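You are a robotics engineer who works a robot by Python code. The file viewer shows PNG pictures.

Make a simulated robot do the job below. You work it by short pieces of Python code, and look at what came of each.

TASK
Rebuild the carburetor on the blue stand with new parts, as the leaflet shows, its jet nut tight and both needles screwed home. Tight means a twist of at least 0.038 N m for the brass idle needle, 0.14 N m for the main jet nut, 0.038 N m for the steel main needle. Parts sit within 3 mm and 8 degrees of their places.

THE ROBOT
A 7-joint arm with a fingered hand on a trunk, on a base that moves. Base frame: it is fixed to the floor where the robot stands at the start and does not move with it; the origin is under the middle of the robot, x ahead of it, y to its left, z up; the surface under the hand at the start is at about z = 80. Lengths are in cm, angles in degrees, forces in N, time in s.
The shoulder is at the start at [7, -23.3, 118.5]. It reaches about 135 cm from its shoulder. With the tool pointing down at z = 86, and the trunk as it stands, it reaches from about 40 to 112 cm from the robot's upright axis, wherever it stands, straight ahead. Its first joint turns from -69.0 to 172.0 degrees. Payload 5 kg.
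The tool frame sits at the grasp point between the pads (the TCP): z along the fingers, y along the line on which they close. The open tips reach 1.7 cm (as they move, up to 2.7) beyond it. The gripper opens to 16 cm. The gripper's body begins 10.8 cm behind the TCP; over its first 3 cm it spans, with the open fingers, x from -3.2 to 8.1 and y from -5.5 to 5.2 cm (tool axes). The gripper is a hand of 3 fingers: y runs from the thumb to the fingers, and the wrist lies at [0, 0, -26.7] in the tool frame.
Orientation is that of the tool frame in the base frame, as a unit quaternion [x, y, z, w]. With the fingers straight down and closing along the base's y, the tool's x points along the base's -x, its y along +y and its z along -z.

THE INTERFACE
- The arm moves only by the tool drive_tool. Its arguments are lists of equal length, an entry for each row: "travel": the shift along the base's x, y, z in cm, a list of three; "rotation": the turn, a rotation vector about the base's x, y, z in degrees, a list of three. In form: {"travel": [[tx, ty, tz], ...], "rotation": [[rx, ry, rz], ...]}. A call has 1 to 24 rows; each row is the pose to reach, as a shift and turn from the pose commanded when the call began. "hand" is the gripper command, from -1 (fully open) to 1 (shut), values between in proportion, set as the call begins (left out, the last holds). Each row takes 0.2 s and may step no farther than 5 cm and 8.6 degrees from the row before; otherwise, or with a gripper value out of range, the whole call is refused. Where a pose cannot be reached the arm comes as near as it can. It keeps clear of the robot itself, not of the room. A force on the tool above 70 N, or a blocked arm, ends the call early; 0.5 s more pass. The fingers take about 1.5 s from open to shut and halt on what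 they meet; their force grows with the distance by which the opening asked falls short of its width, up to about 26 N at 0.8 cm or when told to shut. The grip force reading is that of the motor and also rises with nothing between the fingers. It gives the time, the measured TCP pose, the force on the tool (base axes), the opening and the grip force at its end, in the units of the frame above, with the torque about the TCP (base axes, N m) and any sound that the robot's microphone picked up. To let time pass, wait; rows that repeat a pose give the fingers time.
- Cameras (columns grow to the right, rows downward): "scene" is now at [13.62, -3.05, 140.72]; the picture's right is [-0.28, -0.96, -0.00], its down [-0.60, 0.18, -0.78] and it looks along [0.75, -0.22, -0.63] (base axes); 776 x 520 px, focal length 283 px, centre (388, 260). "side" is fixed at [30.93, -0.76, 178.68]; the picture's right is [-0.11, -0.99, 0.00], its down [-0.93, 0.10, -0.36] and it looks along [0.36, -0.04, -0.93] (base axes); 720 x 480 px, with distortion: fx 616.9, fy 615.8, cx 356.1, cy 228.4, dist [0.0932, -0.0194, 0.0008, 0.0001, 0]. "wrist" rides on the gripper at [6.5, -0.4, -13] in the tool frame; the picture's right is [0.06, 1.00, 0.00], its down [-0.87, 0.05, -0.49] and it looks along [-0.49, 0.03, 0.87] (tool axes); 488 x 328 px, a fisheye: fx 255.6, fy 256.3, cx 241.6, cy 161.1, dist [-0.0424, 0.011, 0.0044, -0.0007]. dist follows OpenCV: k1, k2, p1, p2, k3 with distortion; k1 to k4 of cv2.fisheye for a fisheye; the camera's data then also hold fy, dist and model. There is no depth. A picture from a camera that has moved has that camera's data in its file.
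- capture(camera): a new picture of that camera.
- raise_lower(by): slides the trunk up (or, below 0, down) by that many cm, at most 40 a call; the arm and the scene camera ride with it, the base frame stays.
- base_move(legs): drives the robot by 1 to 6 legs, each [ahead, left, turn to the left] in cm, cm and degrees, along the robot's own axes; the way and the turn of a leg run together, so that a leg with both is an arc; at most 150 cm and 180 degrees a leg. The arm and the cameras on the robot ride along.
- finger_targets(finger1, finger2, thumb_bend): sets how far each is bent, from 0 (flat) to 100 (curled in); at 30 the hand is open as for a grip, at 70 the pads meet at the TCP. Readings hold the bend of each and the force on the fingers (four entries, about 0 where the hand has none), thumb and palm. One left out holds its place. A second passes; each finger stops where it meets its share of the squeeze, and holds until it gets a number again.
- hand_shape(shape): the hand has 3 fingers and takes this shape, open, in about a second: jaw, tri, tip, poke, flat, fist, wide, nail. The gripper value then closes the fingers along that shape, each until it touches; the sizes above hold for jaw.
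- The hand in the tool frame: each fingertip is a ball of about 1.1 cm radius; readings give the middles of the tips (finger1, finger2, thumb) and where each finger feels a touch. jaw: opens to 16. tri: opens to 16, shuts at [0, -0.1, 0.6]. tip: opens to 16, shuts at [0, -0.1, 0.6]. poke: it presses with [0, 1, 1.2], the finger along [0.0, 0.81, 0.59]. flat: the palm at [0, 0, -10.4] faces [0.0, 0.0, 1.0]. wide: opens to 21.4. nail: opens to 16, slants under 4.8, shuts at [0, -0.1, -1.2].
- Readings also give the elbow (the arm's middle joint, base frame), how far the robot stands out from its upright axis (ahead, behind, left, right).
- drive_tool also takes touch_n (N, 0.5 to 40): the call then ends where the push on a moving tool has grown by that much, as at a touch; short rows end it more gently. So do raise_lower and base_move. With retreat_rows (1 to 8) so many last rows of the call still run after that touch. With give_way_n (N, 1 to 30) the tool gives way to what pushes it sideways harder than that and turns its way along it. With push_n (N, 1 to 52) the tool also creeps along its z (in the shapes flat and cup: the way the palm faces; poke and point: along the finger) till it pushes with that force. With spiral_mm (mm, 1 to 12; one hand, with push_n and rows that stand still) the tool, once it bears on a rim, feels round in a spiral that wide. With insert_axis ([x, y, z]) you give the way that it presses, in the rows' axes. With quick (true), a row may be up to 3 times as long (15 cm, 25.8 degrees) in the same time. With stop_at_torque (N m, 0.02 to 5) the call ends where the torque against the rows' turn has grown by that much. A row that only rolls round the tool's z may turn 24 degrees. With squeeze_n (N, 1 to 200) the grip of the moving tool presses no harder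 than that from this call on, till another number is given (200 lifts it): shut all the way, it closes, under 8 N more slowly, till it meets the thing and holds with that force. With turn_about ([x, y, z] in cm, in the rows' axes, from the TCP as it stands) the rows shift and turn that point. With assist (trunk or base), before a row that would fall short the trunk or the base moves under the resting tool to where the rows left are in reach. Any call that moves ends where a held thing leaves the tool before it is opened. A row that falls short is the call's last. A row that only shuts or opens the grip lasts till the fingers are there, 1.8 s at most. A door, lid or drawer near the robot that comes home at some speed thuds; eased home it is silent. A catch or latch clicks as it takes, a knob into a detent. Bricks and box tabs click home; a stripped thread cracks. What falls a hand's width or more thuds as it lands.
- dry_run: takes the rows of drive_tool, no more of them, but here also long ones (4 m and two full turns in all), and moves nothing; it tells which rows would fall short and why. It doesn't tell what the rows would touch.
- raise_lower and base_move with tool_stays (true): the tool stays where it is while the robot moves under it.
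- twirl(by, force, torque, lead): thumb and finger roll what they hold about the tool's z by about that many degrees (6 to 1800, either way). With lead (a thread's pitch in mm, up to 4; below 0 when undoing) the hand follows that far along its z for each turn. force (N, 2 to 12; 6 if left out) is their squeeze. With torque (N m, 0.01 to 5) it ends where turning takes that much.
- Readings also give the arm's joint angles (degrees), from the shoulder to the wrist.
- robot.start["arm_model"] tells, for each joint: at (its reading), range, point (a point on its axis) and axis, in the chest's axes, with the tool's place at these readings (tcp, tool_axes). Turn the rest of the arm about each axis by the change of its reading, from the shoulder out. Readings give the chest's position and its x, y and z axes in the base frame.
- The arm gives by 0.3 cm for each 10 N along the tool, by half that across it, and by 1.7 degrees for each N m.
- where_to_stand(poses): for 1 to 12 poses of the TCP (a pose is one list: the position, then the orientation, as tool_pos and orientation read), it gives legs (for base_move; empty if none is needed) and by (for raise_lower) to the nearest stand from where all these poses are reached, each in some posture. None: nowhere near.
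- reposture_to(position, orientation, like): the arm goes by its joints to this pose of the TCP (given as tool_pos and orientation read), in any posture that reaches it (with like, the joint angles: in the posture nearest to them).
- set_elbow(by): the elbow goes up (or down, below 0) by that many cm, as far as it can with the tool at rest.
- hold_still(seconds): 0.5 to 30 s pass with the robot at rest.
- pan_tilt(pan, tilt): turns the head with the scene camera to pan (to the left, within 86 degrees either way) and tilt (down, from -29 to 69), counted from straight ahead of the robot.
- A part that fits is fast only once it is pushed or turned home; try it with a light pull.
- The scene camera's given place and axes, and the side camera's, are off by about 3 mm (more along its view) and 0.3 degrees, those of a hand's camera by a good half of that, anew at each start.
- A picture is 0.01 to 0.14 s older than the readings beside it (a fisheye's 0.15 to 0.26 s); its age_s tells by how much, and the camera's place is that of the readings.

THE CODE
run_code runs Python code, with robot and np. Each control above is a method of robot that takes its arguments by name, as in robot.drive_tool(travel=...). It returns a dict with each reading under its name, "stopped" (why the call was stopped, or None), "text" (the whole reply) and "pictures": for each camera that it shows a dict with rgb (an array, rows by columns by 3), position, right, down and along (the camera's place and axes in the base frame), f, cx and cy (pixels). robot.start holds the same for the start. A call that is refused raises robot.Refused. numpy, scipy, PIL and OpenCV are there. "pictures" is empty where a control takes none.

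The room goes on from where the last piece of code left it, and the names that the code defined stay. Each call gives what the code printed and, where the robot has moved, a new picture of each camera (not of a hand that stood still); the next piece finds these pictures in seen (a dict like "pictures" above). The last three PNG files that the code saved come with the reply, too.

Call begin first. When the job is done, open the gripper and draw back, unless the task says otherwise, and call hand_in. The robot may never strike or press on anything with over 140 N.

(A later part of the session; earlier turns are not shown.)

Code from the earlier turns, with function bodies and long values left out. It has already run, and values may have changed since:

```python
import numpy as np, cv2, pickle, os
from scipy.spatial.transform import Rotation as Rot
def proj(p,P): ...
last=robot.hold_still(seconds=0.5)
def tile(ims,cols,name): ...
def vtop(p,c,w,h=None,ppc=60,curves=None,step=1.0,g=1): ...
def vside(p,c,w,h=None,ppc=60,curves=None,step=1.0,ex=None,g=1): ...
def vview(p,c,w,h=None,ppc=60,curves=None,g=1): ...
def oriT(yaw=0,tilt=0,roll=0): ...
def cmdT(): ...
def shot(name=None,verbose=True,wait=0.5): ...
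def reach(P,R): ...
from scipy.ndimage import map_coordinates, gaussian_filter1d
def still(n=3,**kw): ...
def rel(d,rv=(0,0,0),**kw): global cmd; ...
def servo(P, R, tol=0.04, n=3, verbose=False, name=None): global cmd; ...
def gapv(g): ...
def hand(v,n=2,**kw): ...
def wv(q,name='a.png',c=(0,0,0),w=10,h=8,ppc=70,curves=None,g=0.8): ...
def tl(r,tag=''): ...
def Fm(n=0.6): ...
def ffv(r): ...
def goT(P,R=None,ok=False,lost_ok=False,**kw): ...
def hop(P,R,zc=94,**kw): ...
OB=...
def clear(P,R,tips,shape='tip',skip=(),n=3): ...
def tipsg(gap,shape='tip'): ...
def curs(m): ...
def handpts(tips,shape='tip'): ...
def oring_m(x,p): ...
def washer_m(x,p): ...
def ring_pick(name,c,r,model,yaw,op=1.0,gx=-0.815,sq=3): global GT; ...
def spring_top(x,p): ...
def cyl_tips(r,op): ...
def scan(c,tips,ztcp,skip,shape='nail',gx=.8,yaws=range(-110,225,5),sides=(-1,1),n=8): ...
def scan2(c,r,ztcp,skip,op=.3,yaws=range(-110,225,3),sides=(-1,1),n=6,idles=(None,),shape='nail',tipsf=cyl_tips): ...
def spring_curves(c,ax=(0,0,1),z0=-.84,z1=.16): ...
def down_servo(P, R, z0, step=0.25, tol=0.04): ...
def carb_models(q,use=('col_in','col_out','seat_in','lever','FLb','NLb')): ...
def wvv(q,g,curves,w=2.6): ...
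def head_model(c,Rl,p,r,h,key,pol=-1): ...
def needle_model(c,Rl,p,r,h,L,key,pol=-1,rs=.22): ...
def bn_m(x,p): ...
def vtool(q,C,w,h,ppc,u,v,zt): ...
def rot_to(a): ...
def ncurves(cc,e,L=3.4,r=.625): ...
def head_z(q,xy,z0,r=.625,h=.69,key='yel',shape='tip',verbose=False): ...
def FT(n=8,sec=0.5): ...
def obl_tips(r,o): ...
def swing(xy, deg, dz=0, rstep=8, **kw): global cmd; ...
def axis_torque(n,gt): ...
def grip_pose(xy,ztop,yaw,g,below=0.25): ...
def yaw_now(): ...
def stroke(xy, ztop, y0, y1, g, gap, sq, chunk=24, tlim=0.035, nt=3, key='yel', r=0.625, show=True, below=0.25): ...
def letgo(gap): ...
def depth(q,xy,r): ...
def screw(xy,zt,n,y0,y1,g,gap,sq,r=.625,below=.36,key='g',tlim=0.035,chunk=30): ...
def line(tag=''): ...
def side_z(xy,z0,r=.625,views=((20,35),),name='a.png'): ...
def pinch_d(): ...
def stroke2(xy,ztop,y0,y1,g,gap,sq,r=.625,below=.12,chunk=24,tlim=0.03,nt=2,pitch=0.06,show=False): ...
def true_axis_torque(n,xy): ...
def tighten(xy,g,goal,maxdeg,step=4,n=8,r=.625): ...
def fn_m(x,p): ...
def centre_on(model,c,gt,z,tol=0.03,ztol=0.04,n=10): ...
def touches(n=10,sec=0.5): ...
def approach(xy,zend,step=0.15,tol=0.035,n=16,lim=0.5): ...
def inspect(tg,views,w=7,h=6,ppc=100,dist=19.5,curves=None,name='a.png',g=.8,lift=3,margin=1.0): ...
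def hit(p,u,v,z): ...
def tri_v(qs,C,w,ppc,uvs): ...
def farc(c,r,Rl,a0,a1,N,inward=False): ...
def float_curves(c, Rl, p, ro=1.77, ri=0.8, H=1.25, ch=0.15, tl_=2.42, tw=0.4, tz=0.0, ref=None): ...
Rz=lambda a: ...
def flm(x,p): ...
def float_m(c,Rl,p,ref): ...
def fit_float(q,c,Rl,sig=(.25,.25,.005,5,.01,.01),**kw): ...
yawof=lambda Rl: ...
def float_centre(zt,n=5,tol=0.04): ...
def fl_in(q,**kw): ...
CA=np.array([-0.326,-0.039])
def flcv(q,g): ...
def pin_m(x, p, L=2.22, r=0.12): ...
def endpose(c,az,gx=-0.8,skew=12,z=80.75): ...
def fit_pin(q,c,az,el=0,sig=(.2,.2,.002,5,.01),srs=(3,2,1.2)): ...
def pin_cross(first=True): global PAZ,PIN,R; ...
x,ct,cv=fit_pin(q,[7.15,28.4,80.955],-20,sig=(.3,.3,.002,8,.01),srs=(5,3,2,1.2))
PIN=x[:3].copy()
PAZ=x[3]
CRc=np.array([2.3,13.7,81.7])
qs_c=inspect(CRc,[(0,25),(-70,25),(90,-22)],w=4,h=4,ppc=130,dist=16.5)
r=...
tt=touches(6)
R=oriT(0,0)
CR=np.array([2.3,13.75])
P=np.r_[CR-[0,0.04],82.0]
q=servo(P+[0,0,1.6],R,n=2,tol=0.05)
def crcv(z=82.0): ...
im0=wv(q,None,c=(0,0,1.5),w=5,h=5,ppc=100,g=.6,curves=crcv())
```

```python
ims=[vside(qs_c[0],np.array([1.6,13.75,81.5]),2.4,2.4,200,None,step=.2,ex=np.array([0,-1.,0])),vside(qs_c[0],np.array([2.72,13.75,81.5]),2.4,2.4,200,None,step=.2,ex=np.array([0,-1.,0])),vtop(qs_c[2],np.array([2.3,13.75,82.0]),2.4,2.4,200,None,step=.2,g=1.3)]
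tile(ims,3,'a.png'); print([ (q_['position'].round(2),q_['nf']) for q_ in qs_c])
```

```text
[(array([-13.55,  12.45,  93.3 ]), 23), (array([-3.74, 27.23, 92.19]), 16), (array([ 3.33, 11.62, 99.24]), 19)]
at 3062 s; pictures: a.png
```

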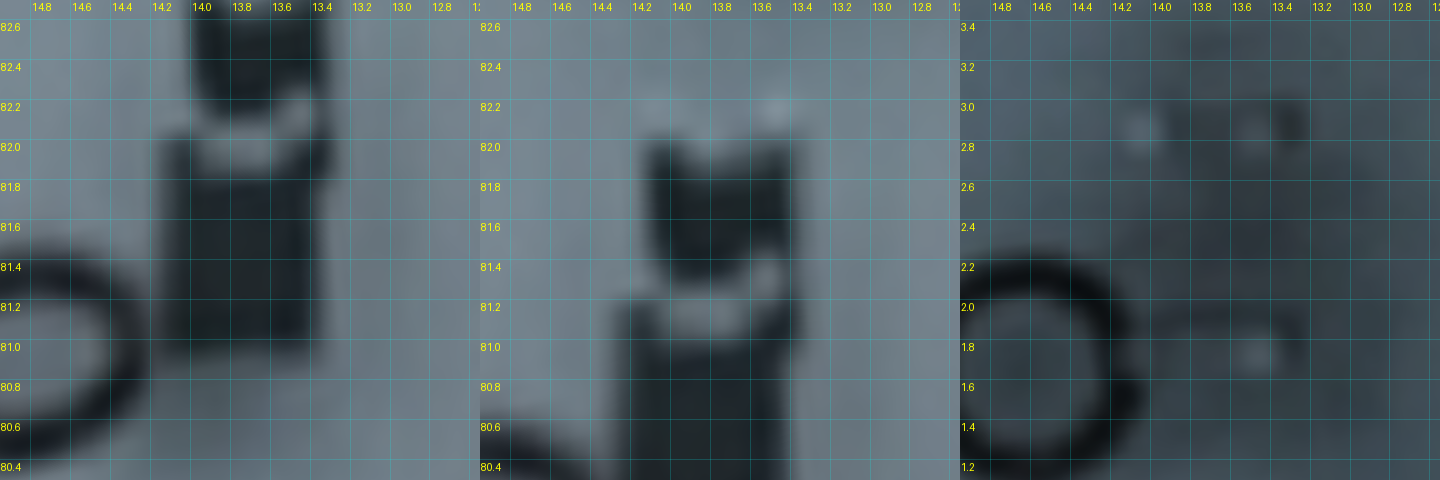

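```python
P=np.r_[2.3,13.76-0.04,82.0]
def land(P,zslow,lim=0.7,n=30,tol=0.05):
    q=shot(verbose=False)
    for i in range(n):
        e=P-q['true'][0]; z_=q['true'][0][2]
        dz=-min(0.25,max(z_-zslow+0.1,0.06)) if z_>zslow else -0.05
        if z_<zslow+0.1 and np.abs(e[:2]).max()>tol*1.3: dz=0
        rel(np.r_[e[:2]*0.6*(np.abs(e[:2])>tol*.5),dz]); F=Fm(0.6); q=shot(verbose=False,wait=0); print(i,(q['true'][0]-P).round(2),F.round(1),ffv(last),q['nf'])
        if F[2]>lim: break
    return q
q=land(P,82.3); print(last['touch'])
wv(q,'a.png',c=(0,0,0),w=5,h=5,ppc=100,g=.6,curves=crcv());
```

```text
0 [ 0.07 -0.01  1.32] [ 0.1  0.2 -0.2] [1.2 1.5 3.5] 28
1 [0.11 0.02 1.08] [ 0.  -0.1  0.3] [1.2 1.3 3.5] 26
2 [0.02 0.01 0.83] [ 0.1 -0.2 -0. ] [1.2 1.4 3.5] 24
3 [ 0.03 -0.07  0.63] [ 0.3  0.1 -0.3] [1.2 1.4 3.5] 23
4 [-0.03 -0.04  0.32] [-0.4 -0.1 -0. ] [1.9 1.7 4.3] 23
5 [0.   0.   0.18] [ 0.2  0.  -0.3] [1.9 1.8 4.3] 22
6 [0.04 0.04 0.14] [-0.3 -0.2 -0. ] [1.8 1.6 4.2] 22
7 [-0.05  0.02  0.1 ] [ 0.1 -0.3 -0.3] [2.  1.6 4.4] 22
8 [-0.05  0.02  0.1 ] [ 0.2  0.  -0.2] [1.9 1.8 4.4] 23
9 [0.07 0.03 0.06] [ 0.   0.1 -0.3] [1.8 1.8 4.7] 20
10 [0.   0.   0.01] [0.3 0.1 0. ] [1.8 1.8 4.6] 21
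11 [0.   0.01 0.01] [0.6 0.1 0. ] [1.8 1.8 4.6] 21
12 [ 0.03  0.04 -0.13] [ 0.3 -0.1  0. ] [1.8 1.7 4.6] 20
13 [-0.07  0.02 -0.17] [-0.3 -0.2  0.2] [1.9 1.8 4.7] 20
14 [-0.07  0.02 -0.17] [ 0.  -0.  -0.1] [1.8 1.8 4.7] 21
15 [-0.06  0.02 -0.17] [-0.1  0.2  0.3] [1.8 1.8 4.7] 22
16 [ 0.07 -0.01 -0.16] [ 0.1  0.1 -0. ] [1.8 1.8 4.7] 20
17 [-0.02 -0.04 -0.18] [0.  0.2 0.4] [1.8 1.9 5.6] 21
18 [ 0.01 -0.   -0.19] [-0.5 -0.3  1.1] [2.  1.9 6.4] 20
[[1.11, 0.15, -0.65], [-0.95, 0.08, -0.61], [-0.04, 0.05, -0.38]]
at 3084 s; pictures: scene, wrist, side, a.png
```

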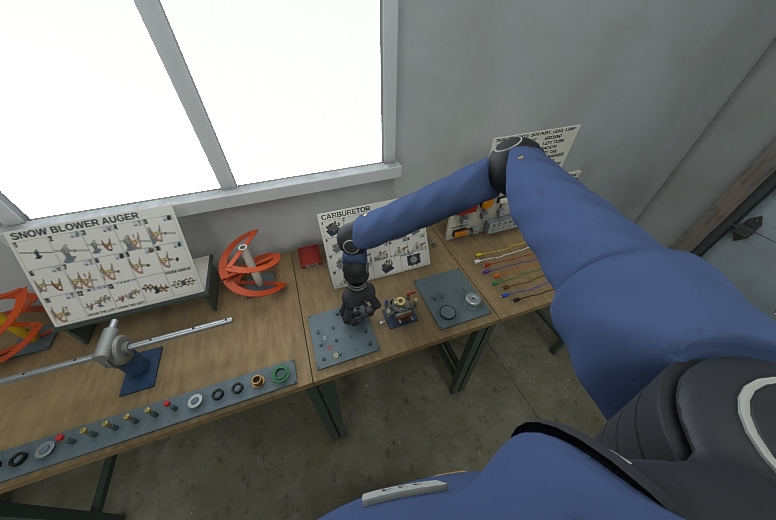

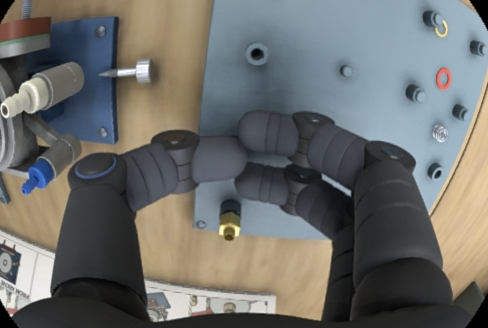

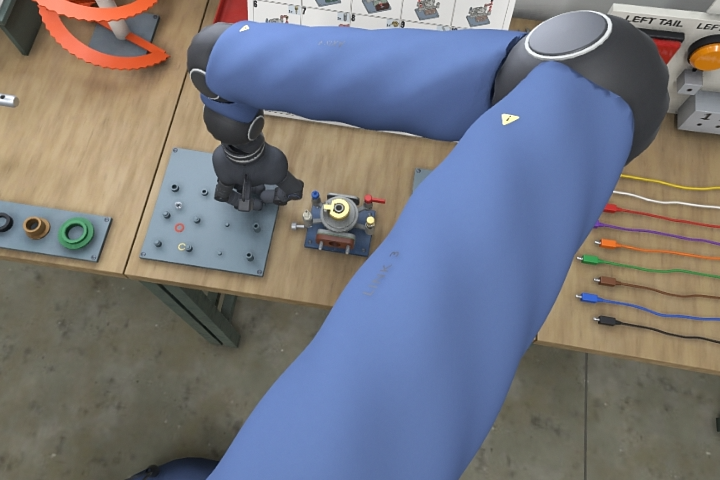

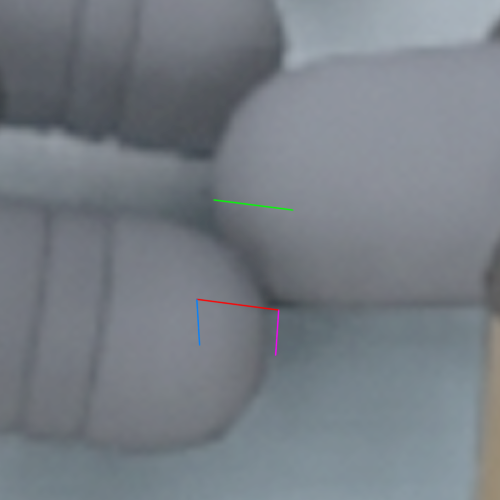

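```python
for sq in(3,2,1):
    r=still(3,squeeze_n=sq,hand=1); tl(r); print(sq,r['fingertips'])
r=still(3); tl(r)
r=hand(gapv(0.5),4,squeeze_n=1); tl(r)
q=shot(verbose=False); ims=[wv(q,None,c=(0,0,-.2),w=5,h=5,ppc=100,g=.6,curves=crcv())]
r=hand(gapv(1.6),4,squeeze_n=3); rel((0,0,0.5)); rel((0,0,1.0))
q=shot(verbose=False); ims.append(wv(q,None,c=(0,0,1.3),w=5,h=5,ppc=100,g=.6,curves=crcv())); tile(ims,2,'a.png')
```

```text
t 3084.3 z 81.84 gap 0.0 gf 3.3 ff [1.6, 1.8, 5.5] touch [[1.0, 0.11, -0.52], [-0.95, 0.05, -0.59], [-0.09, -0.14, -0.41]] 
3 [[1.54, 0.79, -1.21], [-1.51, 0.85, -1.23], [0.01, -0.91, -1.41]]
 t 3085.0 z 81.85 gap 0.0 gf 1.9 ff [1.4, 1.4, 5.3] touch [[1.14, 0.15, -0.61], [-1.07, 0.16, -0.52], [0.0, -0.11, -0.41]] 
2 [[1.53, 0.7, -1.2], [-1.51, 0.85, -1.23], [0.01, -0.91, -1.41]]
 t 3085.9 z 81.86 gap 0.0 gf 0.9 ff [0.7, 0.8, 3.2] touch [[1.12, 0.08, -0.54], [-0.99, 0.23, -0.51], [0.04, -0.13, -0.37]] 
1 [[1.49, 0.84, -1.19], [-1.51, 0.85, -1.23], [0.01, -0.91, -1.41]]
 t 3086.6 z 81.85 gap 0.0 gf 0.8 ff [0.4, 0.6, 2.6] touch [[1.09, 0.08, -0.48], [-1.04, 0.14, -0.44], [0.09, -0.17, -0.33]] 
 t 3088.0 z 81.81 gap 0.5 gf 0.0 ff [0.1, 0.0, 0.0] touch None
at 3092 s; pictures: scene, wrist, side, a.png
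```

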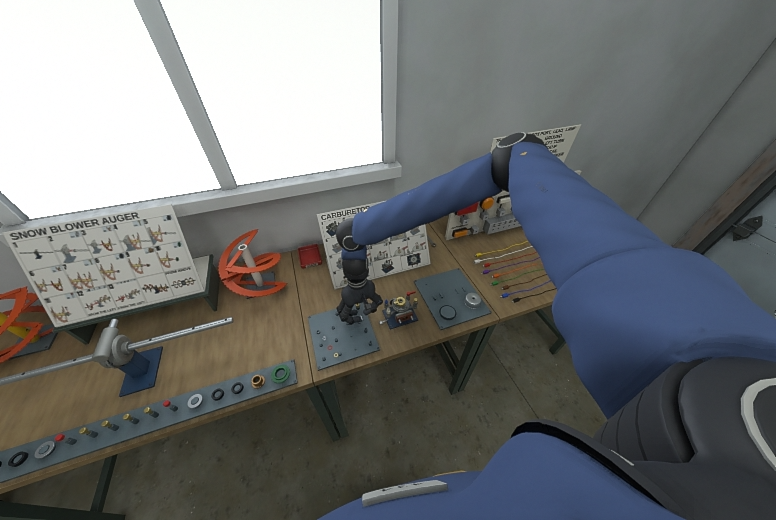

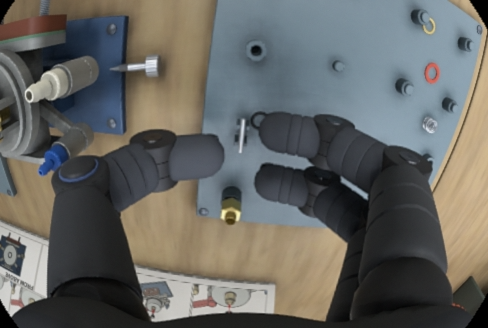

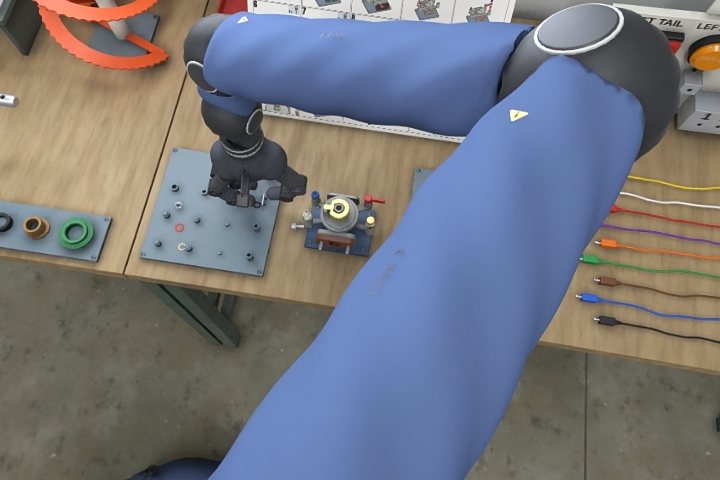

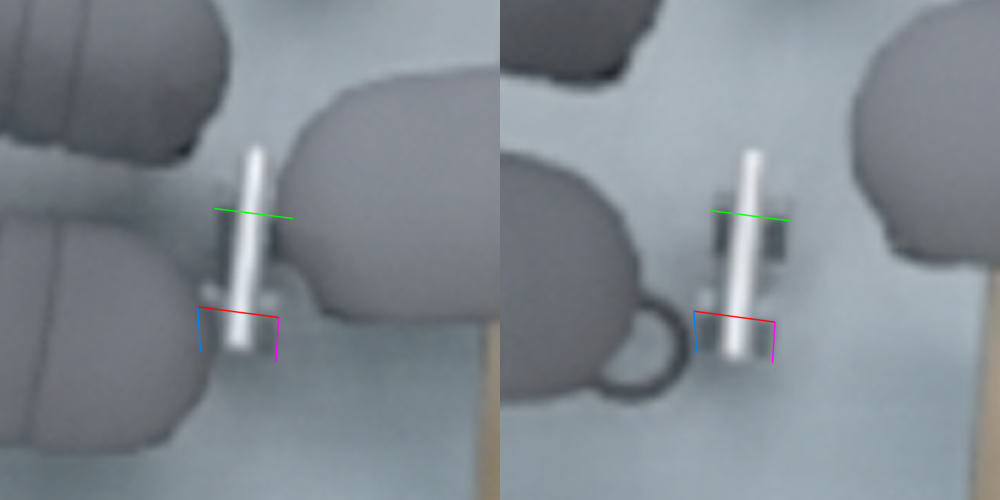

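```python
x,ct,cv=fit_pin(q,[2.3,13.76,81.935],0); PIN=x[:3].copy(); PAZ=x[3]
OB['jet']=(7.5,13.75,0.82,83.25); OB['jets']=(7.5,13.75,0.5,83.95); OB['cradle1']=(1.75,13.76,0.4,82.0); OB['cradle2']=(2.85,13.76,0.4,82.0)
OB['float']=(CA[0]+.1,CA[1],1.76,89.15)
def endball(c,az,tilt,side,shape,op=0.0,L=2.22):
    D=2.1+L; dy=np.sqrt(D*D-1.5**2); zb=-1.28 if shape=='nail' else 0.55
    g=np.array([side*0.78,0,zb]); u=np.array([side*1.5,dy,0])/D
    psi=az-90-side*np.degrees(np.arcsin(1.5/D)); R0=oriT(psi,0); ax=R0.apply(u)
    R=Rot.from_rotvec(ax*np.radians(tilt))*R0; P=np.array(c)-R.apply(g); tips=tipsg(dy-2.3+op,shape)
    return P,R,tips,psi
def lowest(P,R,tips,shape): H=handpts(tips,shape); X=P+R.apply(H[:,:3]); return (X[:,2]-H[:,3]).min()
for name,c,skip in(('cradle',[2.3,13.76,82.1],('cradle',)),('hinge',[-0.33,2.03,89.2],('post','seat'))):
  for shape in('nail','tip'):
    for side in(-1,1):
      for az in(0,180):
        out=[]
        for tilt in(-50,-40,-30,-20,0,20,30,40,50):
            P,R,tips,psi=endball(c,az,tilt,side,shape,op=0.6); cl=clear(P,R,tips,shape,skip=skip,n=1)[0]
            out.append(f"{tilt}:{cl[0]}{cl[1][:5]}/{cl[2]}"+(f"({lowest(P,R,tips,shape)-80.82:.2f})" if name=='cradle' else ''))
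        print(name,shape,side,round(psi),' '.join(out))
```

```text
pin [ 2.33 13.76 81.93  0.63  0.  ] in tool [0.04 0.07 1.29] 33
cradle nail -1 -70 -50:-0.76holdS/th(-2.48) -40:-0.7holdS/th(-1.96) -30:-0.62holdS/th(-1.45) -20:-0.53holdS/th(-1.00) 0:-0.57jet/f2(0.08) 20:-0.79jet/f2(-0.11) 30:-1.0jets/f2(-0.15) 40:-1.22jets/f2(-0.14) 50:-1.25jets/f2(-0.19)
cradle nail -1 110 -50:-1.25SNhea/f1(-2.48) -40:-1.25jets/th(-1.96) -30:-1.13jets/th(-1.45) -20:-0.85jets/th(-1.00) 0:-0.6jet/th(0.08) 20:-0.46jet/th(-0.11) 30:-0.53holdS/f2(-0.15) 40:-0.63holdS/f2(-0.14) 50:-0.71holdS/f2(-0.19)
cradle nail 1 -110 -50:-1.2jet/f1(-0.19) -40:-1.2jet/f1(-0.15) -30:-1.25jets/f1(-0.15) -20:-1.25jets/f1(-0.11) 0:-1.19jet/f1(0.08) 20:-1.12jet/f1(-0.99) 30:-1.11jet/f1(-1.44) 40:-1.13jet/f1(-1.96) 50:-1.16jet/f1(-2.47)
cradle nail 1 70 -50:-1.2jet/th(-0.19) -40:-1.17jet/th(-0.15) -30:-1.17jet/th(-0.15) -20:-1.19jet/th(-0.11) 0:-1.2jet/th(0.08) 20:-1.25jets/th(-0.99) 30:-1.25jets/th(-1.44) 40:-1.2jet/th(-1.96) 50:-1.2jet/th(-2.47)
cradle tip -1 -70 -50:-0.95p3/f1(-2.44) -40:0.02p3/f1(-2.15) -30:0.18holdS/th(-1.76) -20:0.15jet/f2(-1.28) 0:-0.09jet/f2(-0.12) 20:-0.47jets/f2(-0.30) 30:-0.56jets/f2(-0.33) 40:-0.56jets/f2(-0.32) 50:-0.45jets/f2(-0.26)
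cradle tip -1 110 -50:-1.25SNhea/f1(-2.44) -40:-0.9SNhea/f1(-2.15) -30:-0.62jets/th(-1.76) -20:-0.54jets/th(-1.28) 0:-0.16jets/th(-0.12) 20:0.1jet/th(-0.30) 30:0.23holdS/f2(-0.33) 40:0.18holdS/f2(-0.32) 50:0.14holdS/f2(-0.26)
cradle tip 1 -110 -50:-0.01jet/f1(-0.25) -40:-0.13jets/f1(-0.31) -30:-0.34jets/f1(-0.33) -20:-0.49jets/f1(-0.30) 0:-0.55jets/f1(-0.11) 20:-0.45jet/f1(-1.27) 30:-0.38jet/f1(-1.75) 40:-0.24jet/f1(-2.14) 50:-0.12jet/f1(-2.43)
cradle tip 1 70 -50:-0.15jet/th(-0.25) -40:-0.26jet/th(-0.31) -30:-0.39jet/th(-0.33) -20:-0.43jet/th(-0.30) 0:-0.61jets/th(-0.11) 20:-0.51jets/th(-1.27) 30:-0.34jets/th(-1.75) 40:-0.31oA/f2(-2.14) 50:-0.81p2/f2(-2.43)
hinge nail -1 -70 -50:-1.1FL/f1 -40:-0.9FLn/f1 -30:-0.61FLn/f1 -20:-0.15FLn/f1 0:0.27FLb/f1 20:0.3float/th 30:0.29float/th 40:0.3float/th 50:0.3float/th
hinge nail -1 110 -50:-1.1rim/f1 -40:-1.1rim/f1 -30:-0.97float/f1 -20:-0.97float/f1 0:-0.97float/f1 20:-0.08col/f1 30:-0.02float/f2 40:-0.06float/f2 50:-0.06float/f2
hinge nail 1 -110 -50:-0.01float/f1 -40:0.03float/f1 -30:0.03float/f2 -20:-0.06float/f2 0:-0.97float/f2 20:-0.97float/f2 30:-0.97float/f2 40:-1.02rim/f2 50:-1.04rim/f2
hinge nail 1 70 -50:0.4float/th -40:0.39float/th -30:0.36NLb/f2 -20:0.05NLb/f2 0:-0.8NLb/f2 20:-0.87NLb/f2 30:-0.91NLn/f2 40:-0.73NLn/f2 50:-0.48NL/f2
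hinge tip -1 -70 -50:-0.64FLn/f1 -40:-0.42FLn/f1 -30:-0.14FLn/f1 -20:0.13FLb/f1 0:0.3float/th 20:0.29float/th 30:0.29float/th 40:0.29float/th 50:0.3float/th
hinge tip -1 110 -50:-1.01plate/f1 -40:-0.97float/f1 -30:-0.97float/f1 -20:-0.97float/f1 0:-0.97float/f1 20:-0.06col/f1 30:0.03float/f1 40:0.31float/f2 50:0.24FLb/th
hinge tip 1 -110 -50:0.31plate/th -40:0.38plate/th -30:0.13float/f2 -20:0.03float/f2 0:-0.97float/f2 20:-0.97float/f2 30:-0.97float/f2 40:-0.97float/f2 50:-1.0plate/f2
hinge tip 1 70 -50:0.39float/th -40:0.39float/th -30:0.39float/th -20:0.19NLb/f2 0:-0.77NLb/f2 20:-0.88NLb/f2 30:-0.88NLn/f2 40:-0.8NLn/f2 50:-0.56NL/f2
at 3092 s; pictures: none, as the robot has not moved
```

```python
R=Rot.from_euler('x',-20,degrees=True)*oriT(0.3,0); gp=np.array([0,-0.2,-0.2]); P=PIN-R.apply(gp)
hand(gapv(0.15),4,squeeze_n=4); print(last['fingertips'])
print(clear(P,R,last['fingertips'],'nail',skip=('cradle',)),lowest(P,R,last['fingertips'],'nail'),reach(P,R))
zt=R.apply([0,0,1]); goT(cmdT()[0]+[0,0,1]); goT(P-zt*2.0,R,step=0.6,rstep=5)
def pin_err(q):
    x,ct,cv=fit_pin(q,PIN,PAZ,sig=(.1,.1,.002,2,.01),srs=(2,1.2)); return ct,cv
for d in(1.2,0.7,0.35):
    q=servo(P-zt*d,R,n=2,tol=0.05); ct,cv=pin_err(q); tl(last)
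wv(q,'a.png',c=(0,0,0),w=5,h=5,ppc=120,g=.6,curves=cv+crcv());
```

```text
[[1.44, 0.57, -1.19], [-1.62, 0.61, -1.12], [0.04, -0.77, -1.43]]
[(0.59, 'oA', 'f1'), (0.61, 'holdF', 'f2'), (2.01, 'jet', 'f2')] 81.01739802761001 (array([  85.,   15., -124.,   92.,  -75.,  -10.,   74.]), np.True_, np.float64(9.3))
  pin [ 2.33 13.76 81.93  0.63  0.  ] in tool [ 0.02 -0.21  1.04] 23
 t 3098.5 z 82.9 gap 0.01 gf 4.0 ff [0.0, 0.1, 0.0] touch None 
  pin [ 2.33 13.76 81.93  0.63  0.  ] in tool [ 0.02 -0.22  0.49] 19
 t 3099.6 z 82.34 gap 0.01 gf 4.3 ff [0.0, 0.0, 0.0] touch None 
  pin [ 2.33 13.76 81.93  0.63  0.  ] in tool [-0.05 -0.2   0.14] 23
 t 3100.5 z 82.02 gap 0.01 gf 3.9 ff [0.0, 0.1, 0.0] touch None
at 3101 s; pictures: scene, wrist, side, a.png
```

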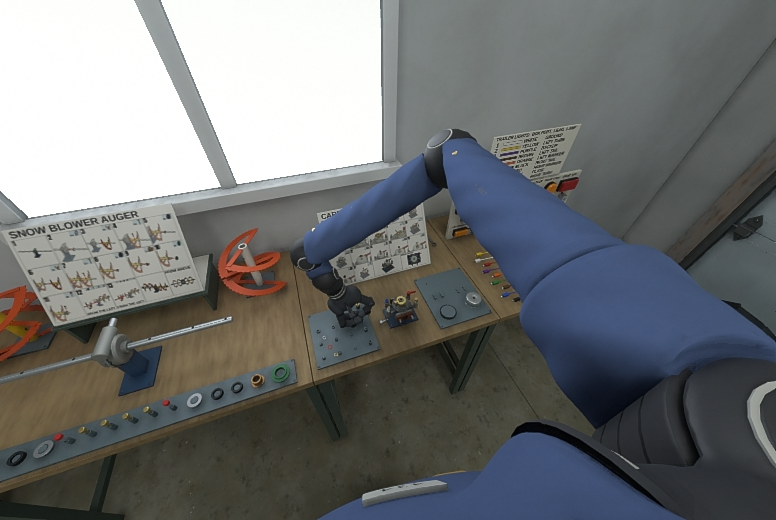

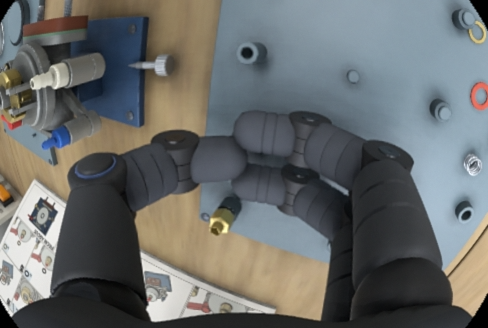

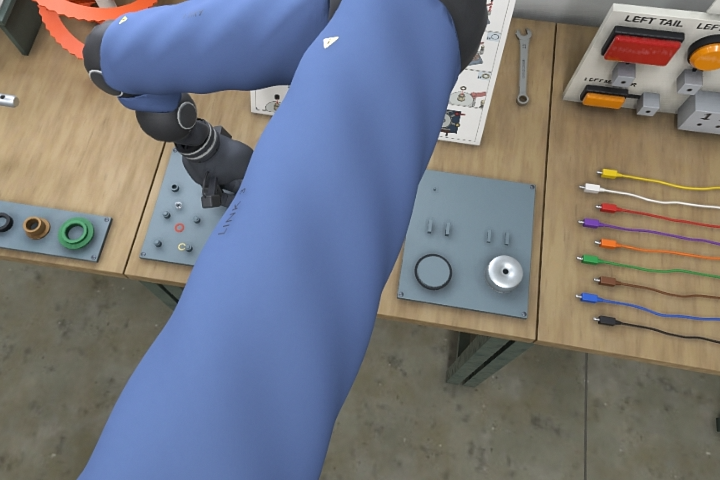

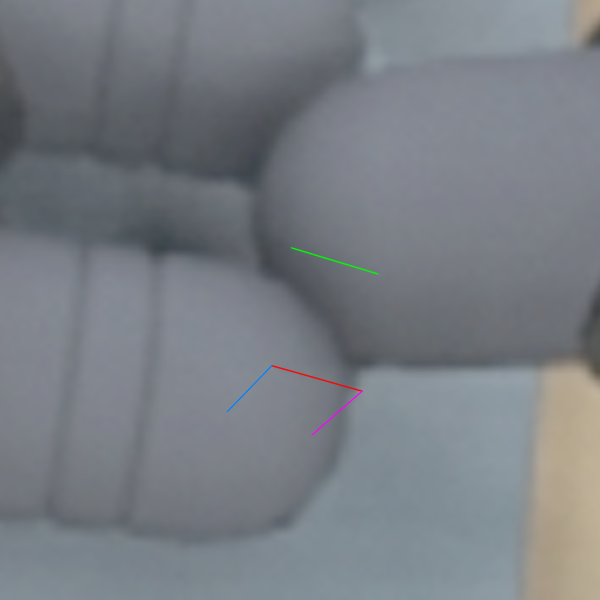

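```python
rel(-zt*0.6); hand(gapv(0.5),4,squeeze_n=4); print(last['fingertips'])
gp=np.array([0,0.02,-0.19]); P=np.array([2.33,13.76,81.90])-R.apply(gp)
print(clear(P,R,last['fingertips'],'nail',skip=('cradle',)),lowest(P,R,last['fingertips'],'nail'))
for d in(0.7,0.3):
    q=servo(P-zt*d,R,n=2,tol=0.05); ct,cv=pin_err(q); tl(last)
for i in range(10):
    e=P-q['true'][0]
    if np.abs(e).max()<0.03: break
    r=rel(np.clip(e*0.6,-.12,.12)); q=shot(verbose=False); print((q['true'][0]-P).round(2),ffv(last),last['touch'])
    if ffv(last).max()>0.5: break
ct,cv=pin_err(q)
wv(q,'a.png',c=(0,0,0),w=5,h=5,ppc=120,g=.6,curves=cv+crcv());
```

```text
[[1.53, 1.32, -1.13], [-1.45, 1.32, -1.12], [0.06, -1.45, -1.3]]
[(0.1, 'holdF', 'f2'), (0.41, 'oA', 'f1'), (2.21, 'p2', 'f1')] 80.82762725259988
  pin [ 2.33 13.74 81.93  1.82 -0.  ] in tool [ 0.01 -0.03  0.45] 20
 t 3103.6 z 82.35 gap 0.4 gf 0.0 ff [0.0, 0.1, 0.1] touch None 
  pin [ 2.35 13.75 81.93  2.46 -0.  ] in tool [0.01 0.05 0.05] 19
 t 3106.6 z 81.99 gap 0.4 gf 0.0 ff [0.0, 0.0, 0.0] touch None 
Traceback (most recent call last):
  File "code214", line 9, in <module>
    r=rel(np.clip(e*0.6,-.12,.12)); q=shot(verbose=False); print((q['true'][0]-P).round(2),ffv(last),last['touch'])
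                                                                                                     ~~~~^^^^^^^^^
KeyError: 'touch'
at 3108 s; pictures: scene, wrist, side
```

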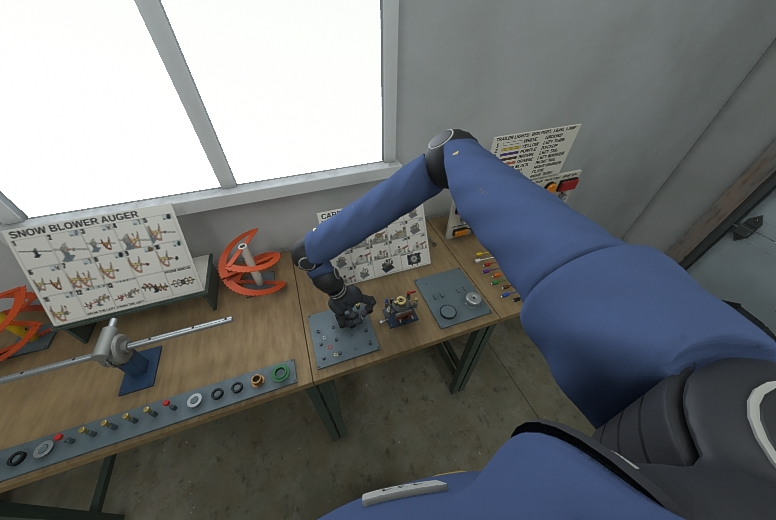

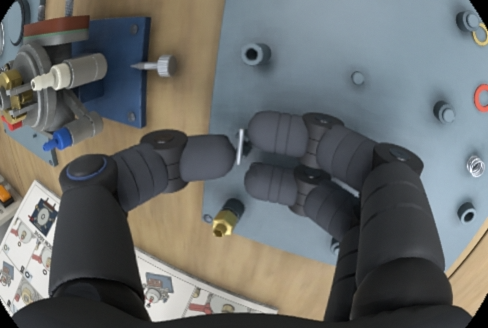

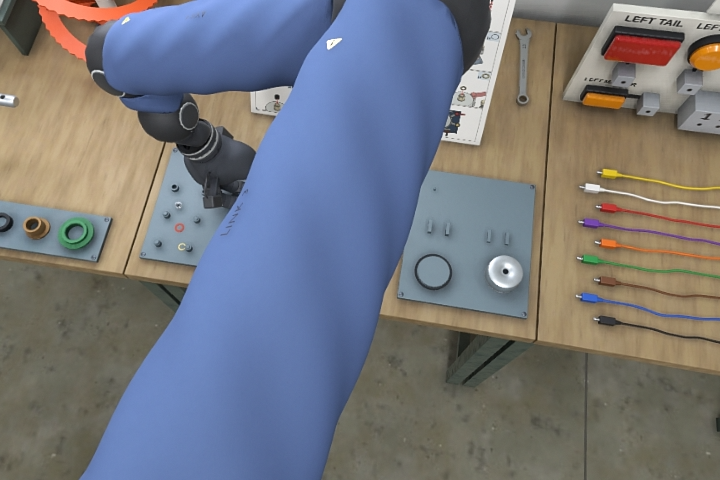

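```python
for i in range(12):
    q=shot(verbose=False); e=P-q['true'][0]; print((-e).round(2),ffv(last),last.get('touch'))
    if np.abs(e).max()<0.035 or ffv(last).max()>0.5: break
    r=rel(np.clip(e*0.6,-.12,.12))
ct,cv=pin_err(q); im0=wv(q,None,c=(0,0,0),w=5,h=5,ppc=120,g=.6,curves=cv+crcv())
if ffv(last).max()<0.5:
    r=still(8,hand=1,squeeze_n=4); tl(r); print(r['fingertips'],Fm(0.6))
    for i in range(3): r=rel((0,0,0.15)); tl(r)
    print(touches(4),last['fingertips'])
q=shot(verbose=False); tile([im0,wv(q,None,c=(0,0,0),w=5,h=5,ppc=120,g=.6,curves=crcv())],2,'a.png')
```

```text
[-0.04  0.09  0.21] [0. 0. 0.] None
[-0.08  0.02  0.06] [0.  0.2 0. ] None
[-0.03  0.01 -0.  ] [0.1 0.4 0.1] [None, [-0.87, 4.86, -1.52], None]
  pin [ 2.29 13.73 81.93  2.    0.  ] in tool [ 0.01 -0.03 -0.21] 21
 t 3111.8 z 81.74 gap 0.0 gf 4.1 ff [0.2, 0.1, 4.1] touch [None, None, [-0.61, -0.34, -0.05]] 
[[1.46, 0.66, -1.33], [-1.52, 0.85, -1.22], [0.03, -1.08, -1.27]] [ 0.101 -4.183  0.3  ]
 t 3112.9 z 81.8 gap 0.0 gf 4.3 ff [0.2, 0.1, 3.8] touch [None, None, [-0.54, -0.29, -0.09]] 
 t 3114.2 z 82.06 gap 0.0 gf 4.4 ff [0.9, 0.6, 1.2] touch [[0.93, 0.11, -0.59], [-1.18, 0.13, -0.38], [-0.3, -0.09, -0.51]] 
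 t 3114.9 z 82.1 gap 0.0 gf 3.6 ff [0.9, 0.6, 1.2] touch [[0.86, 0.1, -0.62], [-1.18, 0.16, -0.48], [-0.28, -0.12, -0.51]] 
(array([[ 0.927,  0.103, -0.613],
       [-1.182,  0.092, -0.48 ],
       [-0.313, -0.068, -0.47 ]]), array([0.975, 0.6  , 1.15 ])) [[1.46, 0.66, -1.33], [-1.52, 0.85, -1.22], [0.02, -0.82, -1.47]]
at 3117 s; pictures: scene, wrist, side, a.png
```

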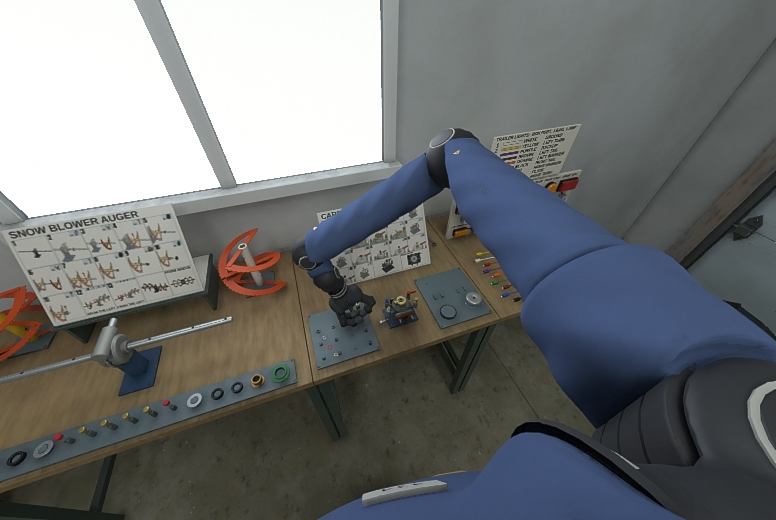

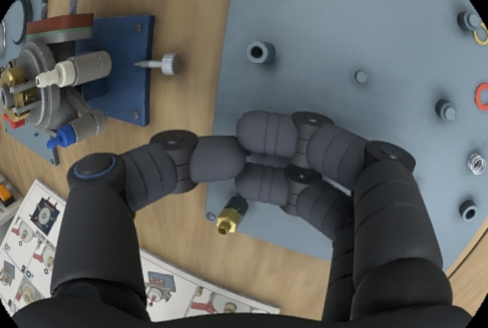

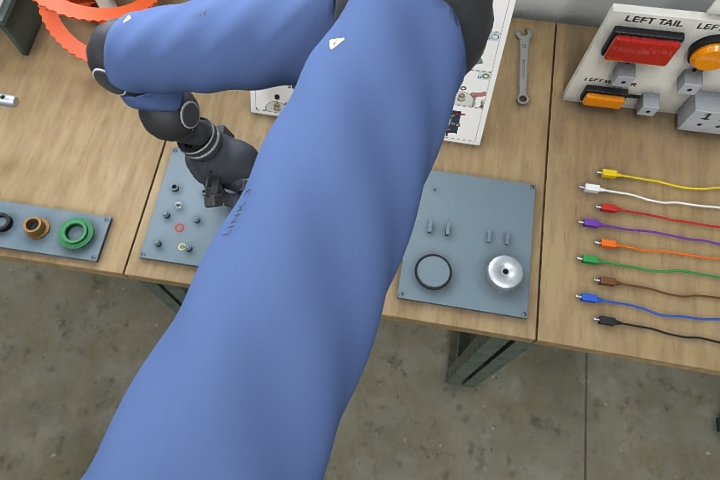

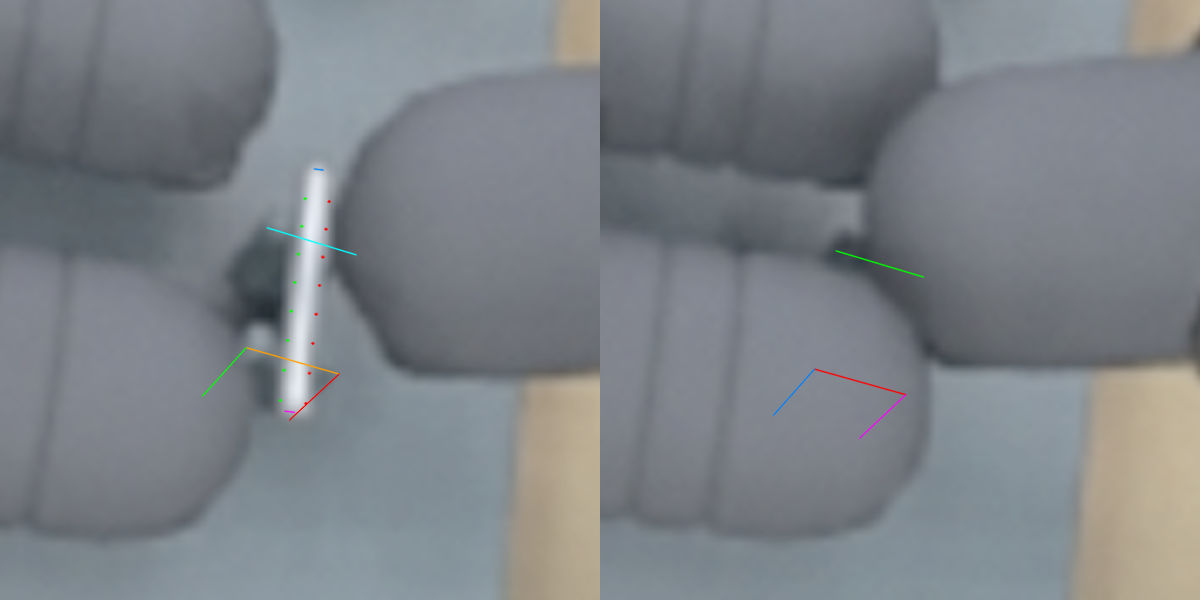

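```python
goT(cmdT()[0]+[0,0,2.6],step=0.6); R=oriT(-10,0); goT(cmdT()[0],R,rstep=4); tl(last)
P=np.array([6.8,27.0,80.75]); print(clear(P,R,tipsg(1.0,'nail'),'nail'))
goT(np.r_[P[:2],84.8],R,step=1.5); goT(P+[0,0,0.5],R,step=0.8); tl(last)
for i in range(14):
    rel((0,0,-0.08)); F=Fm(0.5)
    if F[2]>0.8: break
print(F); tl(last)
r=still(3,squeeze_n=2,hand=1); r=still(3,squeeze_n=1,hand=1); r=hand(gapv(0.6),4,squeeze_n=1); rel((0,0,0.5)); rel((0,0,1.0))
q=shot(verbose=False); x,ct,cv=fit_pin(q,np.r_[q['true'][0][:2],80.955],-10,sig=(.3,.3,.002,10,.01),srs=(5,3,2,1.2))
wv(q,'a.png',c=(0,0,1.3),w=5,h=5,ppc=100,g=.6,curves=cv);
```

```text
t 3120.6 z 84.98 gap 0.0 gf 3.4 ff [1.6, 0.9, 2.2] touch [[0.79, 0.06, -0.51], [-1.21, 0.16, -0.35], [-0.08, 0.02, -0.58]] 
[(0.22, 'p3', 'th'), (0.48, 'screwL', 'f2'), (1.58, 'holdW', 'f1')]
 t 3124.4 z 81.31 gap 0.0 gf 3.8 ff [1.7, 1.1, 2.2] touch [[0.89, 0.12, -0.48], [-1.25, 0.12, -0.45], [-0.08, -0.01, -0.57]] 
[-0.112  0.104  0.88 ]
 t 3131.4 z 80.78 gap 0.0 gf 4.0 ff [1.8, 1.9, 2.5] touch [[0.9, 0.1, -0.54], [-1.31, 0.26, -0.37], [-0.15, 0.05, -0.55]] 
  pin [  7.04  27.08  80.95 -17.18  -0.  ] in tool [-0.33  0.12  1.2 ] 15
at 3137 s; pictures: scene, wrist, side, a.png
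```

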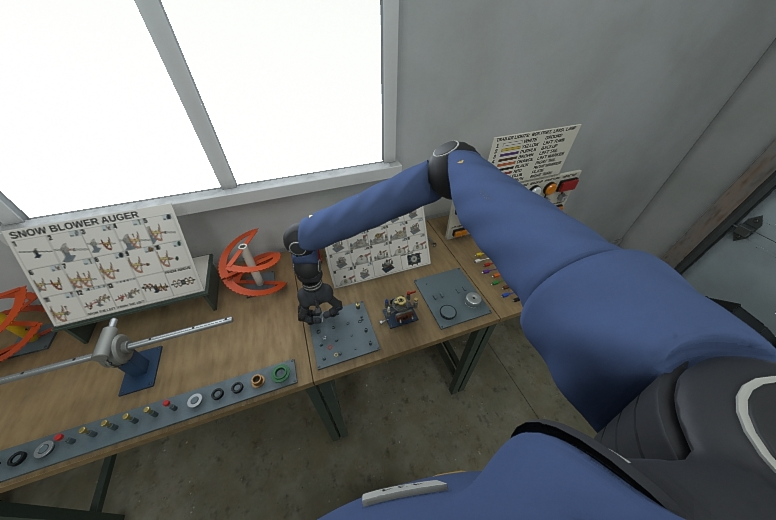

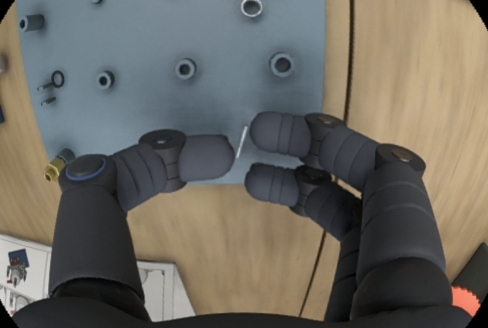

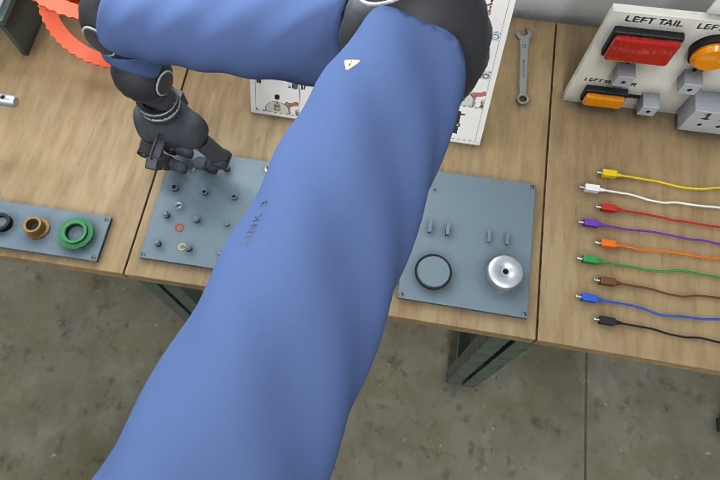

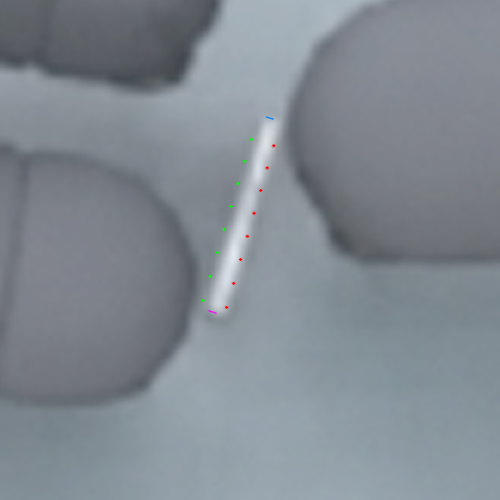

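```python
PIN=x[:3].copy(); PAZ=x[3]
ct=pin_cross()
for i in range(4): r=rel((0,0,0.2))
tt=touches(5); print(tt,last['fingertips'])
if tt[1].min()>0.4 and abs(tt[0][0,0]+tt[0][1,0])<0.15:
    R=oriT(0,0); SL=np.array([-0.335,2.035]); P=np.r_[SL-[0,0.04],89.31]
    print(clear(P,R,tipsg(0.6,'nail'),'nail',skip=('post',)),reach(P,R))
    goT(np.r_[cmdT()[0][:2],91.5],step=1.2); goT(np.r_[P[:2],91.5],R,step=1.8); tl(last)
    q=servo(P+[0,0,1.6],R,n=2,tol=0.05); print(q['true'][0],q['nf'])
    def slotcv(): return [np.array([[x_,y_,89.5] for x_ in np.linspace(x0,x0+.3,3)]) for x0 in(-1.13,.15) for y_ in(1.66,1.84,2.22,2.4)]+[np.linspace([-1.13,y_,87.4],[-1.13,y_,89.5],9) for y_ in(1.66,2.4)]
    wv(q,'a.png',c=(1,0,1.5),w=12,h=9,ppc=100,g=.8,curves=slotcv()+curs(carb_models(q,use=('col_in','col_out','lever','FLb','NLb'))));
```

```text
[(0.54, 'screwL', 'f2'), (0.55, 'p3', 'th'), (1.98, 'holdW', 'f1')]
  pin [  7.04  27.06  80.95 -16.7   -0.  ] in tool [ 0.01 -0.21  1.64] 16
  pin [  7.05  27.05  80.95 -16.9   -0.  ] in tool [0.07 0.11 0.46] 11
  pin [  7.05  27.07  80.95 -16.9   -0.  ] in tool [0.   0.05 0.45] 13
 t 3150.6 z 80.63 gap 0.64 gf 0.1 ff [1.0, 0.6, 1.3] touch [[1.48, 1.24, -0.17], [-1.52, 1.28, -0.15], [0.01, -1.52, -0.21]] 
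  pin [  7.06  27.05  80.95 -16.56  -0.  ] in tool [ 0.   -0.05 -0.19] 12
  pin [  7.04  26.99  80.95 -19.55  -0.  ] in tool [ 0.01 -0.1  -0.18] 11
  pin [  7.02  27.    80.95 -14.15  -0.  ] in tool [ 0.03 -0.01 -0.19] 11
  pin [  7.06  27.04  80.95 -17.15  -0.  ] in tool [ 0.04  0.13 -0.17] 12
 t 3156.8 z 80.63 gap 0.01 gf 3.8 ff [1.2, 1.1, 1.7] touch [[1.17, 0.23, -0.69], [-1.25, 0.39, -0.63], [0.01, -0.44, -0.79]] 
[[1.43, 0.61, -1.3], [-1.49, 0.6, -1.29], [0.03, -0.85, -1.44]]
(array([[nan, nan, nan],
       [nan, nan, nan],
       [nan, nan, nan]]), array([0.  , 0.08, 0.  ])) [[1.44, 0.59, -1.22], [-1.45, 0.56, -1.19], [0.03, -0.85, -1.44]]
at 3162 s; pictures: scene, wrist, side
```

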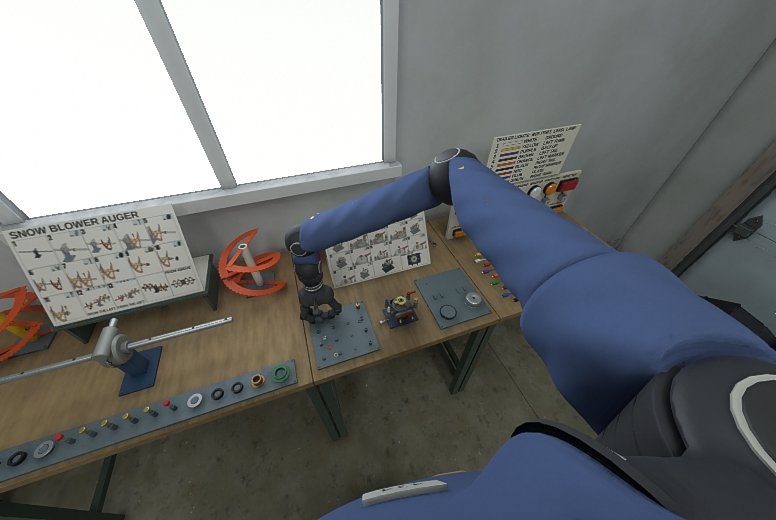

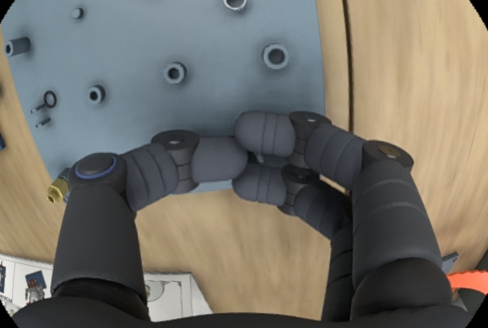

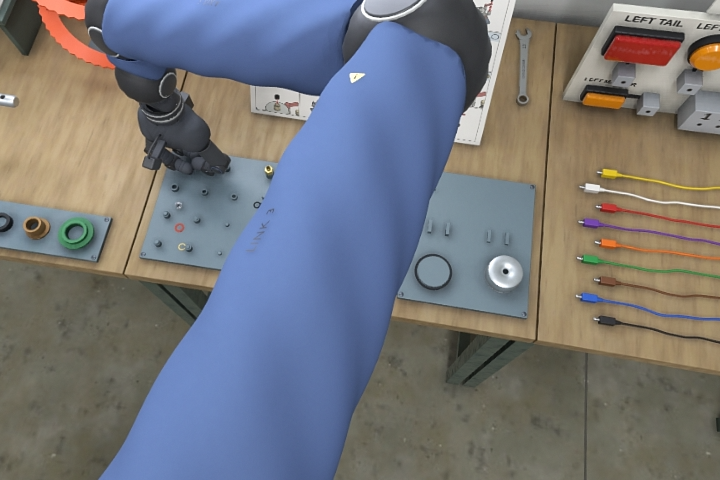

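```python
rel((0,0,0.8)); hand(gapv(2.6),5); q=shot(verbose=False)
Cc=np.r_[q['true'][0][:2],80.955]
def find_pin(q,Cc,w=6):
    ppc=40; g_=np.arange(-w/2,w/2,1/ppc); XX,YY=np.meshgrid(Cc[0]+g_,Cc[1]+g_); X=np.c_[XX.ravel(),YY.ravel(),np.full(XX.size,80.98)]
    uv=np.array(proj(q,X)); uv=uv if uv.shape[1]==2 else uv.T
    v=map_coordinates(q['rgb'].astype(float).mean(2),[uv[:,1],uv[:,0]],order=1).reshape(XX.shape)
    from scipy import ndimage as ni
    th=ni.white_tophat(v,size=25); lab,n=ni.label(th>0.55*th.max()); k=np.argmax(ni.sum(th,lab,range(1,n+1)))+1; pts=np.c_[XX[lab==k],YY[lab==k]]
    c=pts.mean(0); u=np.linalg.svd(pts-c,full_matrices=False)[2][0]; az=(np.degrees(np.arctan2(u[1],u[0]))+90)%180-90; print('  blob',c.round(2),round(az,1),np.ptp((pts-c)@u).round(2))
    return np.r_[c,80.955],az
c,az=find_pin(q,Cc,5); x,ct,cv=fit_pin(q,c,az,sig=(.3,.3,.002,10,.01))
wv(q,'a.png',c=(0,0,1.3),w=7,h=7,ppc=100,g=.6,curves=cv);
```

```text
blob [ 7.36 27.51] 21.1 2.11
  pin [ 7.4  27.53 80.95 21.21 -0.  ] in tool [-0.29  0.75  1.16] 13
at 3165 s; pictures: scene, wrist, side, a.png
```

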